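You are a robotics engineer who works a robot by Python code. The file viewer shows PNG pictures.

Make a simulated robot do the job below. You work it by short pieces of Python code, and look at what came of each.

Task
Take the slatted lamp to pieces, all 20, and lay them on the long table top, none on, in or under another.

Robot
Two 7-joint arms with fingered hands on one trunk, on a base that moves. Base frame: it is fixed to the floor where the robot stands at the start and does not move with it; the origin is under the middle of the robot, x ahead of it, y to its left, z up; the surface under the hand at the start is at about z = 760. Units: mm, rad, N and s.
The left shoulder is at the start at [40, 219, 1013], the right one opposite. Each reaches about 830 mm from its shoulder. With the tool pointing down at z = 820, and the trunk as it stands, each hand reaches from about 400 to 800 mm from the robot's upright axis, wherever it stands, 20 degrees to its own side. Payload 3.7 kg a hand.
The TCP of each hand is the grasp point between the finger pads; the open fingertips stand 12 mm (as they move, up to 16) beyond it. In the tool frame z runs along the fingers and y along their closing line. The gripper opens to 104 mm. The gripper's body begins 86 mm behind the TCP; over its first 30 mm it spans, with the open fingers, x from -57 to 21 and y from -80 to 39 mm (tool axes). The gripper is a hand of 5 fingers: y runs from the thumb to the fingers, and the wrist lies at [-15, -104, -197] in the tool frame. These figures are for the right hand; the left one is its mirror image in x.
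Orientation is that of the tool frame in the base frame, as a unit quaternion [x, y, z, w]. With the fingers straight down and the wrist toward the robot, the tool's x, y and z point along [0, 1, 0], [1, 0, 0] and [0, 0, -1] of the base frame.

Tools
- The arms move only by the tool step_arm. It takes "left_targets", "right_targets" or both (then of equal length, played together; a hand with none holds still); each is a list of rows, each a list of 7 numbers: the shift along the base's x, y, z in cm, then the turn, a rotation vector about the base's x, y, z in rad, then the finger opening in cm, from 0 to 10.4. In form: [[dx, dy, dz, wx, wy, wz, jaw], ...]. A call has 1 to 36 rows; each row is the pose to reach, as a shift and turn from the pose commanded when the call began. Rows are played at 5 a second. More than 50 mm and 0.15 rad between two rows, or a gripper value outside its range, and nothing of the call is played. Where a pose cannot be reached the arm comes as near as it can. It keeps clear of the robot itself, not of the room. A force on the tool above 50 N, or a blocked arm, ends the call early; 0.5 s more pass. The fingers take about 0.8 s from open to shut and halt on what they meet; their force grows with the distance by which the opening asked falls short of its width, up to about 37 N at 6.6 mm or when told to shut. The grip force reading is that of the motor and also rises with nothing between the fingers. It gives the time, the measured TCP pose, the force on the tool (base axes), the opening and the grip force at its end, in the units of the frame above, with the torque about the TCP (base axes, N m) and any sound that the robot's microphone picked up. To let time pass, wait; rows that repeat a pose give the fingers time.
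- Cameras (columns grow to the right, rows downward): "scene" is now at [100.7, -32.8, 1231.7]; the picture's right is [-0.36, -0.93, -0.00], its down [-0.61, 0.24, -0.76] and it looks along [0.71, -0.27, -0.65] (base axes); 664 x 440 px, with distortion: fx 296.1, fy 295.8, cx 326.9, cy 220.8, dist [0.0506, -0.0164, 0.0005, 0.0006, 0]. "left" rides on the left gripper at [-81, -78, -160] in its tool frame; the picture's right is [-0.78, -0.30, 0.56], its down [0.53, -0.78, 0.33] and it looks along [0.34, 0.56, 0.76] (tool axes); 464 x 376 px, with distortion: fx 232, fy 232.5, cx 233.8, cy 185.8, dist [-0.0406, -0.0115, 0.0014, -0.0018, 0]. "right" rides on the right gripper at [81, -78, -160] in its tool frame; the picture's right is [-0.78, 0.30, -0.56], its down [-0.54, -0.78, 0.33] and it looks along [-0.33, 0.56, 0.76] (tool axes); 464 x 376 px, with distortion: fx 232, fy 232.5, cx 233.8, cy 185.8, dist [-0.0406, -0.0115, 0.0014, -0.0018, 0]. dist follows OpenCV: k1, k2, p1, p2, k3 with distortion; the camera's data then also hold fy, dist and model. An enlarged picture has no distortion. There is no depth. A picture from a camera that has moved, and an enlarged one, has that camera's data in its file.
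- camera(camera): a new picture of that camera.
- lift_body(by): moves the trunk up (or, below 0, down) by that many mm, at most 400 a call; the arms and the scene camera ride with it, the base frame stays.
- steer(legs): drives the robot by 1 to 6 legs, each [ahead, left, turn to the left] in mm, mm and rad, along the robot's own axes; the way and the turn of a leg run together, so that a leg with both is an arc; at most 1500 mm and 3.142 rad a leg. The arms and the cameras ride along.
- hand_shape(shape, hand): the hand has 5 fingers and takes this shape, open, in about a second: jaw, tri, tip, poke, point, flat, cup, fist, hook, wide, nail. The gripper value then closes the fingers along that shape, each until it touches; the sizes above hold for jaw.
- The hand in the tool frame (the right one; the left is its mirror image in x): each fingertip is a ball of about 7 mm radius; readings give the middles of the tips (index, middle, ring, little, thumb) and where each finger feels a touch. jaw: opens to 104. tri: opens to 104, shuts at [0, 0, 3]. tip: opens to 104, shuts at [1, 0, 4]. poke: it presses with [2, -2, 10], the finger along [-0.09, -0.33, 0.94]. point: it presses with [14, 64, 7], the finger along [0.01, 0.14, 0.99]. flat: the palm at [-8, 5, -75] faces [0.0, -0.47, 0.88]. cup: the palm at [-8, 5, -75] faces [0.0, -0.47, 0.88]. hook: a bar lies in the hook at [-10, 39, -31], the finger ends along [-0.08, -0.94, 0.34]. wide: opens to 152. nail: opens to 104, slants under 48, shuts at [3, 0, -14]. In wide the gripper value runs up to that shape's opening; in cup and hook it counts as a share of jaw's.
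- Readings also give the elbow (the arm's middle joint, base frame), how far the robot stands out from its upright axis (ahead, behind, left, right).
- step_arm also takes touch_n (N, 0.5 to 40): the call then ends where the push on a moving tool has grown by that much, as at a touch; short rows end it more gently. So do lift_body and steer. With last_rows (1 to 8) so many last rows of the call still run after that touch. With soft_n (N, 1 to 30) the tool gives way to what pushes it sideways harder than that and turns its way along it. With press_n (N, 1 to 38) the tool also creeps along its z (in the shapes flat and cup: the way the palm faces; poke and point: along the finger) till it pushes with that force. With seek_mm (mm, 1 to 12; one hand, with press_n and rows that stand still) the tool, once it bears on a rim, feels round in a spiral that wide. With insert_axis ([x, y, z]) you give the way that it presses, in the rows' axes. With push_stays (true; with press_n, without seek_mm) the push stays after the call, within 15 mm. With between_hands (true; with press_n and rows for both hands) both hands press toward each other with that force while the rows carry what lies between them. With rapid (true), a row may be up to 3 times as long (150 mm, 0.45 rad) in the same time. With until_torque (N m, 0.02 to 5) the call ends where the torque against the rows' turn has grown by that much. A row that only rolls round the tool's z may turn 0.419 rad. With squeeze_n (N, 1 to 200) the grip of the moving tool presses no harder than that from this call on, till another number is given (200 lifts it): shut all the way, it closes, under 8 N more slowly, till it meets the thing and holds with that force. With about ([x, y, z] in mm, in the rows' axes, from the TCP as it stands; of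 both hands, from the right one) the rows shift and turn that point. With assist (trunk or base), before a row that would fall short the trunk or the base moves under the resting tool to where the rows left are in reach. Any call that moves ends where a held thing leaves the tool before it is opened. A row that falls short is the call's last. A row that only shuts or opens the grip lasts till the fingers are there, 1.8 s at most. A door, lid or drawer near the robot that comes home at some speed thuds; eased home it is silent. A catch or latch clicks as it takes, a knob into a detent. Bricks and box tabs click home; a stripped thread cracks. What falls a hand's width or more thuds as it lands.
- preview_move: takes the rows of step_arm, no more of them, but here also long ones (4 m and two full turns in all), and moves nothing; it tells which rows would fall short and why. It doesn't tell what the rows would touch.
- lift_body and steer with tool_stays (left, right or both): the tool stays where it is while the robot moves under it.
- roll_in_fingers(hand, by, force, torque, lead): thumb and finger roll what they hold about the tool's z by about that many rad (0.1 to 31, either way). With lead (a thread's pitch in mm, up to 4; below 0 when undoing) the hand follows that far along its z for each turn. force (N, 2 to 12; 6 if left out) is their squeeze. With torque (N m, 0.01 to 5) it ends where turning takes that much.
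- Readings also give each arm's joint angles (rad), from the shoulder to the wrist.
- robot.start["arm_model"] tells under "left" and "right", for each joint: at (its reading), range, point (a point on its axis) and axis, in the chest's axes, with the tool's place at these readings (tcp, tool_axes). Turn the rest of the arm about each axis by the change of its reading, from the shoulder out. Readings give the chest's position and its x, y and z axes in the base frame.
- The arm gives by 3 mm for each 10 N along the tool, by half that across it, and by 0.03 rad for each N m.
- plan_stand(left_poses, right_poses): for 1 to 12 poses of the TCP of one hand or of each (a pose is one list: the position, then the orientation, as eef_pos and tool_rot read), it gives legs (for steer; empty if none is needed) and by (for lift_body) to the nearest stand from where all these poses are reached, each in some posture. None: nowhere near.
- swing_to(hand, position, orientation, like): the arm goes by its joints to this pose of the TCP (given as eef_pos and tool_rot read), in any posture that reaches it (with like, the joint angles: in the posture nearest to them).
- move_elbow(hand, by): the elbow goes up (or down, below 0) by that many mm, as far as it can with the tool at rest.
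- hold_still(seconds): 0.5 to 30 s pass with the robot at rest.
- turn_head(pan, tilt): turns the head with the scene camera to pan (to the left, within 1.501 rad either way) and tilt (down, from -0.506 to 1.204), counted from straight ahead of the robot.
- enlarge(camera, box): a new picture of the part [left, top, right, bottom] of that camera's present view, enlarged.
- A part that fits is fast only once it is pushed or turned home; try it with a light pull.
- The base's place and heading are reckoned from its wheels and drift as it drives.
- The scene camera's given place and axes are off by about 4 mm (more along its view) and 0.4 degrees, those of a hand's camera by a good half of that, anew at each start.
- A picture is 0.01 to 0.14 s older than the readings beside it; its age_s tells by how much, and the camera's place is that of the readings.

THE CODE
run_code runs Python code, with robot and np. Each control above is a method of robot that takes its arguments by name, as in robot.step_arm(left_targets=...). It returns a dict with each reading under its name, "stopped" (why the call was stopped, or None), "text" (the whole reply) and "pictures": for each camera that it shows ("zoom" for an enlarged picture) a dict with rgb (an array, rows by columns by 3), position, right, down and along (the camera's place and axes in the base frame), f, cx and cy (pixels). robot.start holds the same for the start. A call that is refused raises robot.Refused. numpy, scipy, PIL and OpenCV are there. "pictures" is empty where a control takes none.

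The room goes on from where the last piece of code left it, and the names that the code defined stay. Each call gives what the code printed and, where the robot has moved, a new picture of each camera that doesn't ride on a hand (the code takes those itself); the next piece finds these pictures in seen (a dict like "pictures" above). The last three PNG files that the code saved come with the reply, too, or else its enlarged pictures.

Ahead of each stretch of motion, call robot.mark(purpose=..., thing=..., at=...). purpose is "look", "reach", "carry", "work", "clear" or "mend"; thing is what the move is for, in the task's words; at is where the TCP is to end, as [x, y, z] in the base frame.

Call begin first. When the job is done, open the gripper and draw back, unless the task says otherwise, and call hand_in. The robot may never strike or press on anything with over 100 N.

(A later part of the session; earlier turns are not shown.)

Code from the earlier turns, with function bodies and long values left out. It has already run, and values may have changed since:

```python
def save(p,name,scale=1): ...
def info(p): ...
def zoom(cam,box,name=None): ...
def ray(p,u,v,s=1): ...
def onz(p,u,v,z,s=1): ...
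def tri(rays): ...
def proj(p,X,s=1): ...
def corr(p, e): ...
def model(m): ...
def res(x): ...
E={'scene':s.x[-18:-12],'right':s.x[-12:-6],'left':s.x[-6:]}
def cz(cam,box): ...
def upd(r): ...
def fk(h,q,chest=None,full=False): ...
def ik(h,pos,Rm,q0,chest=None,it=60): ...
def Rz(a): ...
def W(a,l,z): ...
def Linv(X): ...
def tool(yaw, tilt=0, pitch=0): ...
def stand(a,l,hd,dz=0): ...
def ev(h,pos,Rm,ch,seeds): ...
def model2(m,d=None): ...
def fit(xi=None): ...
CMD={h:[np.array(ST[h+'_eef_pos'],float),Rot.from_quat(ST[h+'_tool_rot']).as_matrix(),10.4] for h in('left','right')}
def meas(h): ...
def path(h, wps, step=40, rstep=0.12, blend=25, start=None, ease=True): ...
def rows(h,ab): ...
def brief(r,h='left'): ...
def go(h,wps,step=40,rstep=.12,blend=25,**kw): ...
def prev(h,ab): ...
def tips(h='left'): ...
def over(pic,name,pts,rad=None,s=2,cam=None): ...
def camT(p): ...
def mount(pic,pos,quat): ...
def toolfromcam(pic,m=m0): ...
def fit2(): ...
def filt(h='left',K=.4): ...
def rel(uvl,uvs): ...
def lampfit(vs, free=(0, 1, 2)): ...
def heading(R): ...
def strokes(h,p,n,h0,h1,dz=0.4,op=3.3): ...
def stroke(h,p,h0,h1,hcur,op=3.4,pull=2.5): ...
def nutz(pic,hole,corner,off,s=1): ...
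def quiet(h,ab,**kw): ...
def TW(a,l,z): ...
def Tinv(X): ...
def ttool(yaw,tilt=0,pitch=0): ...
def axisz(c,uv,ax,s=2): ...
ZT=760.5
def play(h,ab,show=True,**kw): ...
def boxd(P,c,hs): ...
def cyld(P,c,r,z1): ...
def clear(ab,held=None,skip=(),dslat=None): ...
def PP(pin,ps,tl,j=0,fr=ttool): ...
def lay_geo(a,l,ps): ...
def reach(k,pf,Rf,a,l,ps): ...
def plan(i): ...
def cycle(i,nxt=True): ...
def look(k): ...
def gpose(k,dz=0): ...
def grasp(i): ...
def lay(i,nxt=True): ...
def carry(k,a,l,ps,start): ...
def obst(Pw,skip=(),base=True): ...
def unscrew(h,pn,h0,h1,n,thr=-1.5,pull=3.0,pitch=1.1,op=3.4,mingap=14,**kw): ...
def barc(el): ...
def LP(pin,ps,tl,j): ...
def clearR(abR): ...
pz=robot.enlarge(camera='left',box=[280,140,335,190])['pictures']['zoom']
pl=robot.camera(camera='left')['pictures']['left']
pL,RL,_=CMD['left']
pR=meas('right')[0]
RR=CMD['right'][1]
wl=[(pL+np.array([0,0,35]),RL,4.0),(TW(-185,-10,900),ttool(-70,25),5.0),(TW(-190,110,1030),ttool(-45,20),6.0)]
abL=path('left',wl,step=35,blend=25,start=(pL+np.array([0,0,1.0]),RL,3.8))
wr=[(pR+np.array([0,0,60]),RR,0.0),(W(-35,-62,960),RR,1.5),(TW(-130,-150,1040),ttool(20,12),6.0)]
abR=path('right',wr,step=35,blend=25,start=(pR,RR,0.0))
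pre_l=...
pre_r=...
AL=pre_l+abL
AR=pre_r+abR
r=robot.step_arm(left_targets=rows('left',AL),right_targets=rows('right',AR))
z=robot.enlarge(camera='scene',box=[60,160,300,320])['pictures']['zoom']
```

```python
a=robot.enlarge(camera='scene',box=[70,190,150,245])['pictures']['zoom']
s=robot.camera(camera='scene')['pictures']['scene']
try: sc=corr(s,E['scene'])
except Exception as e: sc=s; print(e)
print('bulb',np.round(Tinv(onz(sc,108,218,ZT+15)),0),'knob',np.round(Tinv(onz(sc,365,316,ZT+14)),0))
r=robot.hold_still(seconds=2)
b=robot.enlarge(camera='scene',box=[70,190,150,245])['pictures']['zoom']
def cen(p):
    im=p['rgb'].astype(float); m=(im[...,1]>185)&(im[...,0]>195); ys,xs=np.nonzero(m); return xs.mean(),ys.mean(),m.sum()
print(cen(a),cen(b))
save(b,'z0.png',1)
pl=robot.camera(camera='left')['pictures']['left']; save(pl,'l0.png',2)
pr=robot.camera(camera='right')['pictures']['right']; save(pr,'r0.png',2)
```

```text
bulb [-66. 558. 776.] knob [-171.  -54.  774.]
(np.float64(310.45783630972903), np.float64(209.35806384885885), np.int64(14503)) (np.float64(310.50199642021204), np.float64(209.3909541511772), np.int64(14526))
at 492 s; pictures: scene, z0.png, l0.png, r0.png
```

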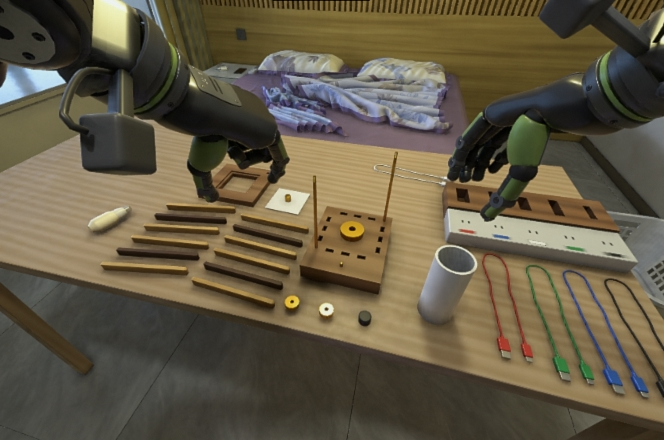

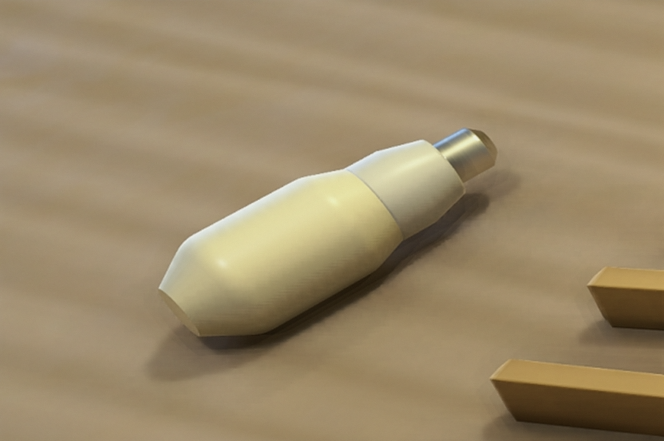

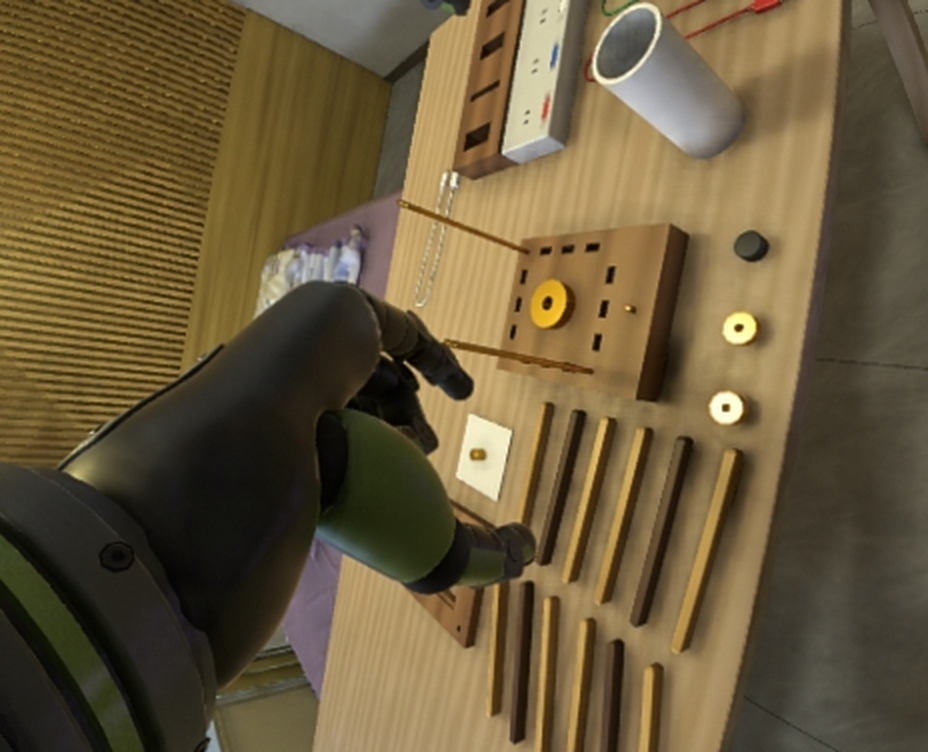

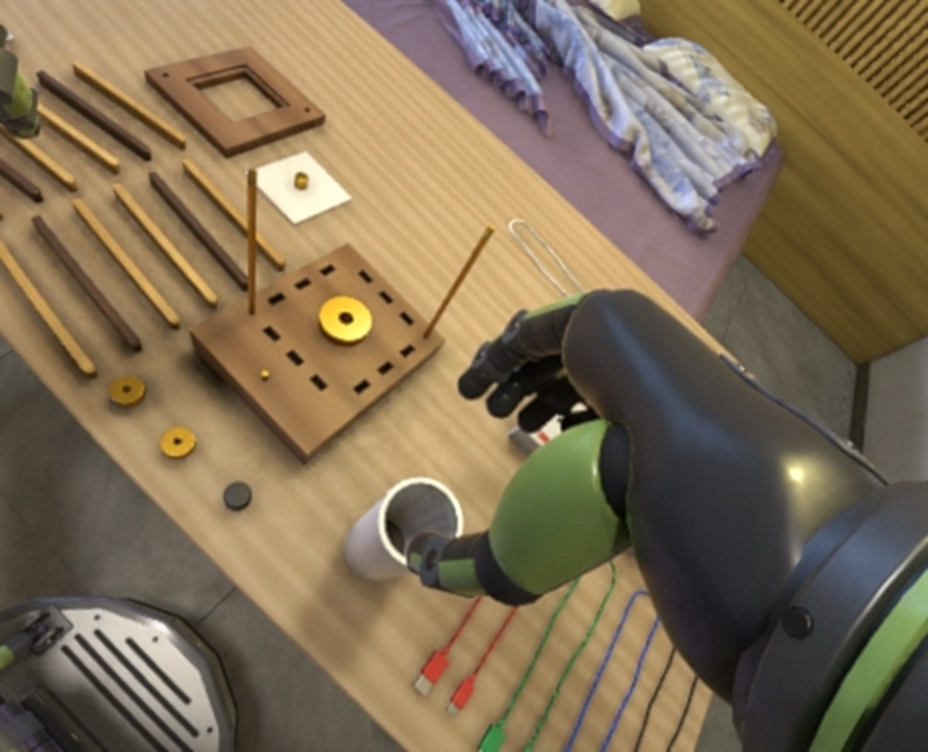

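Request:
hand_in()

```text
Handed in.
```

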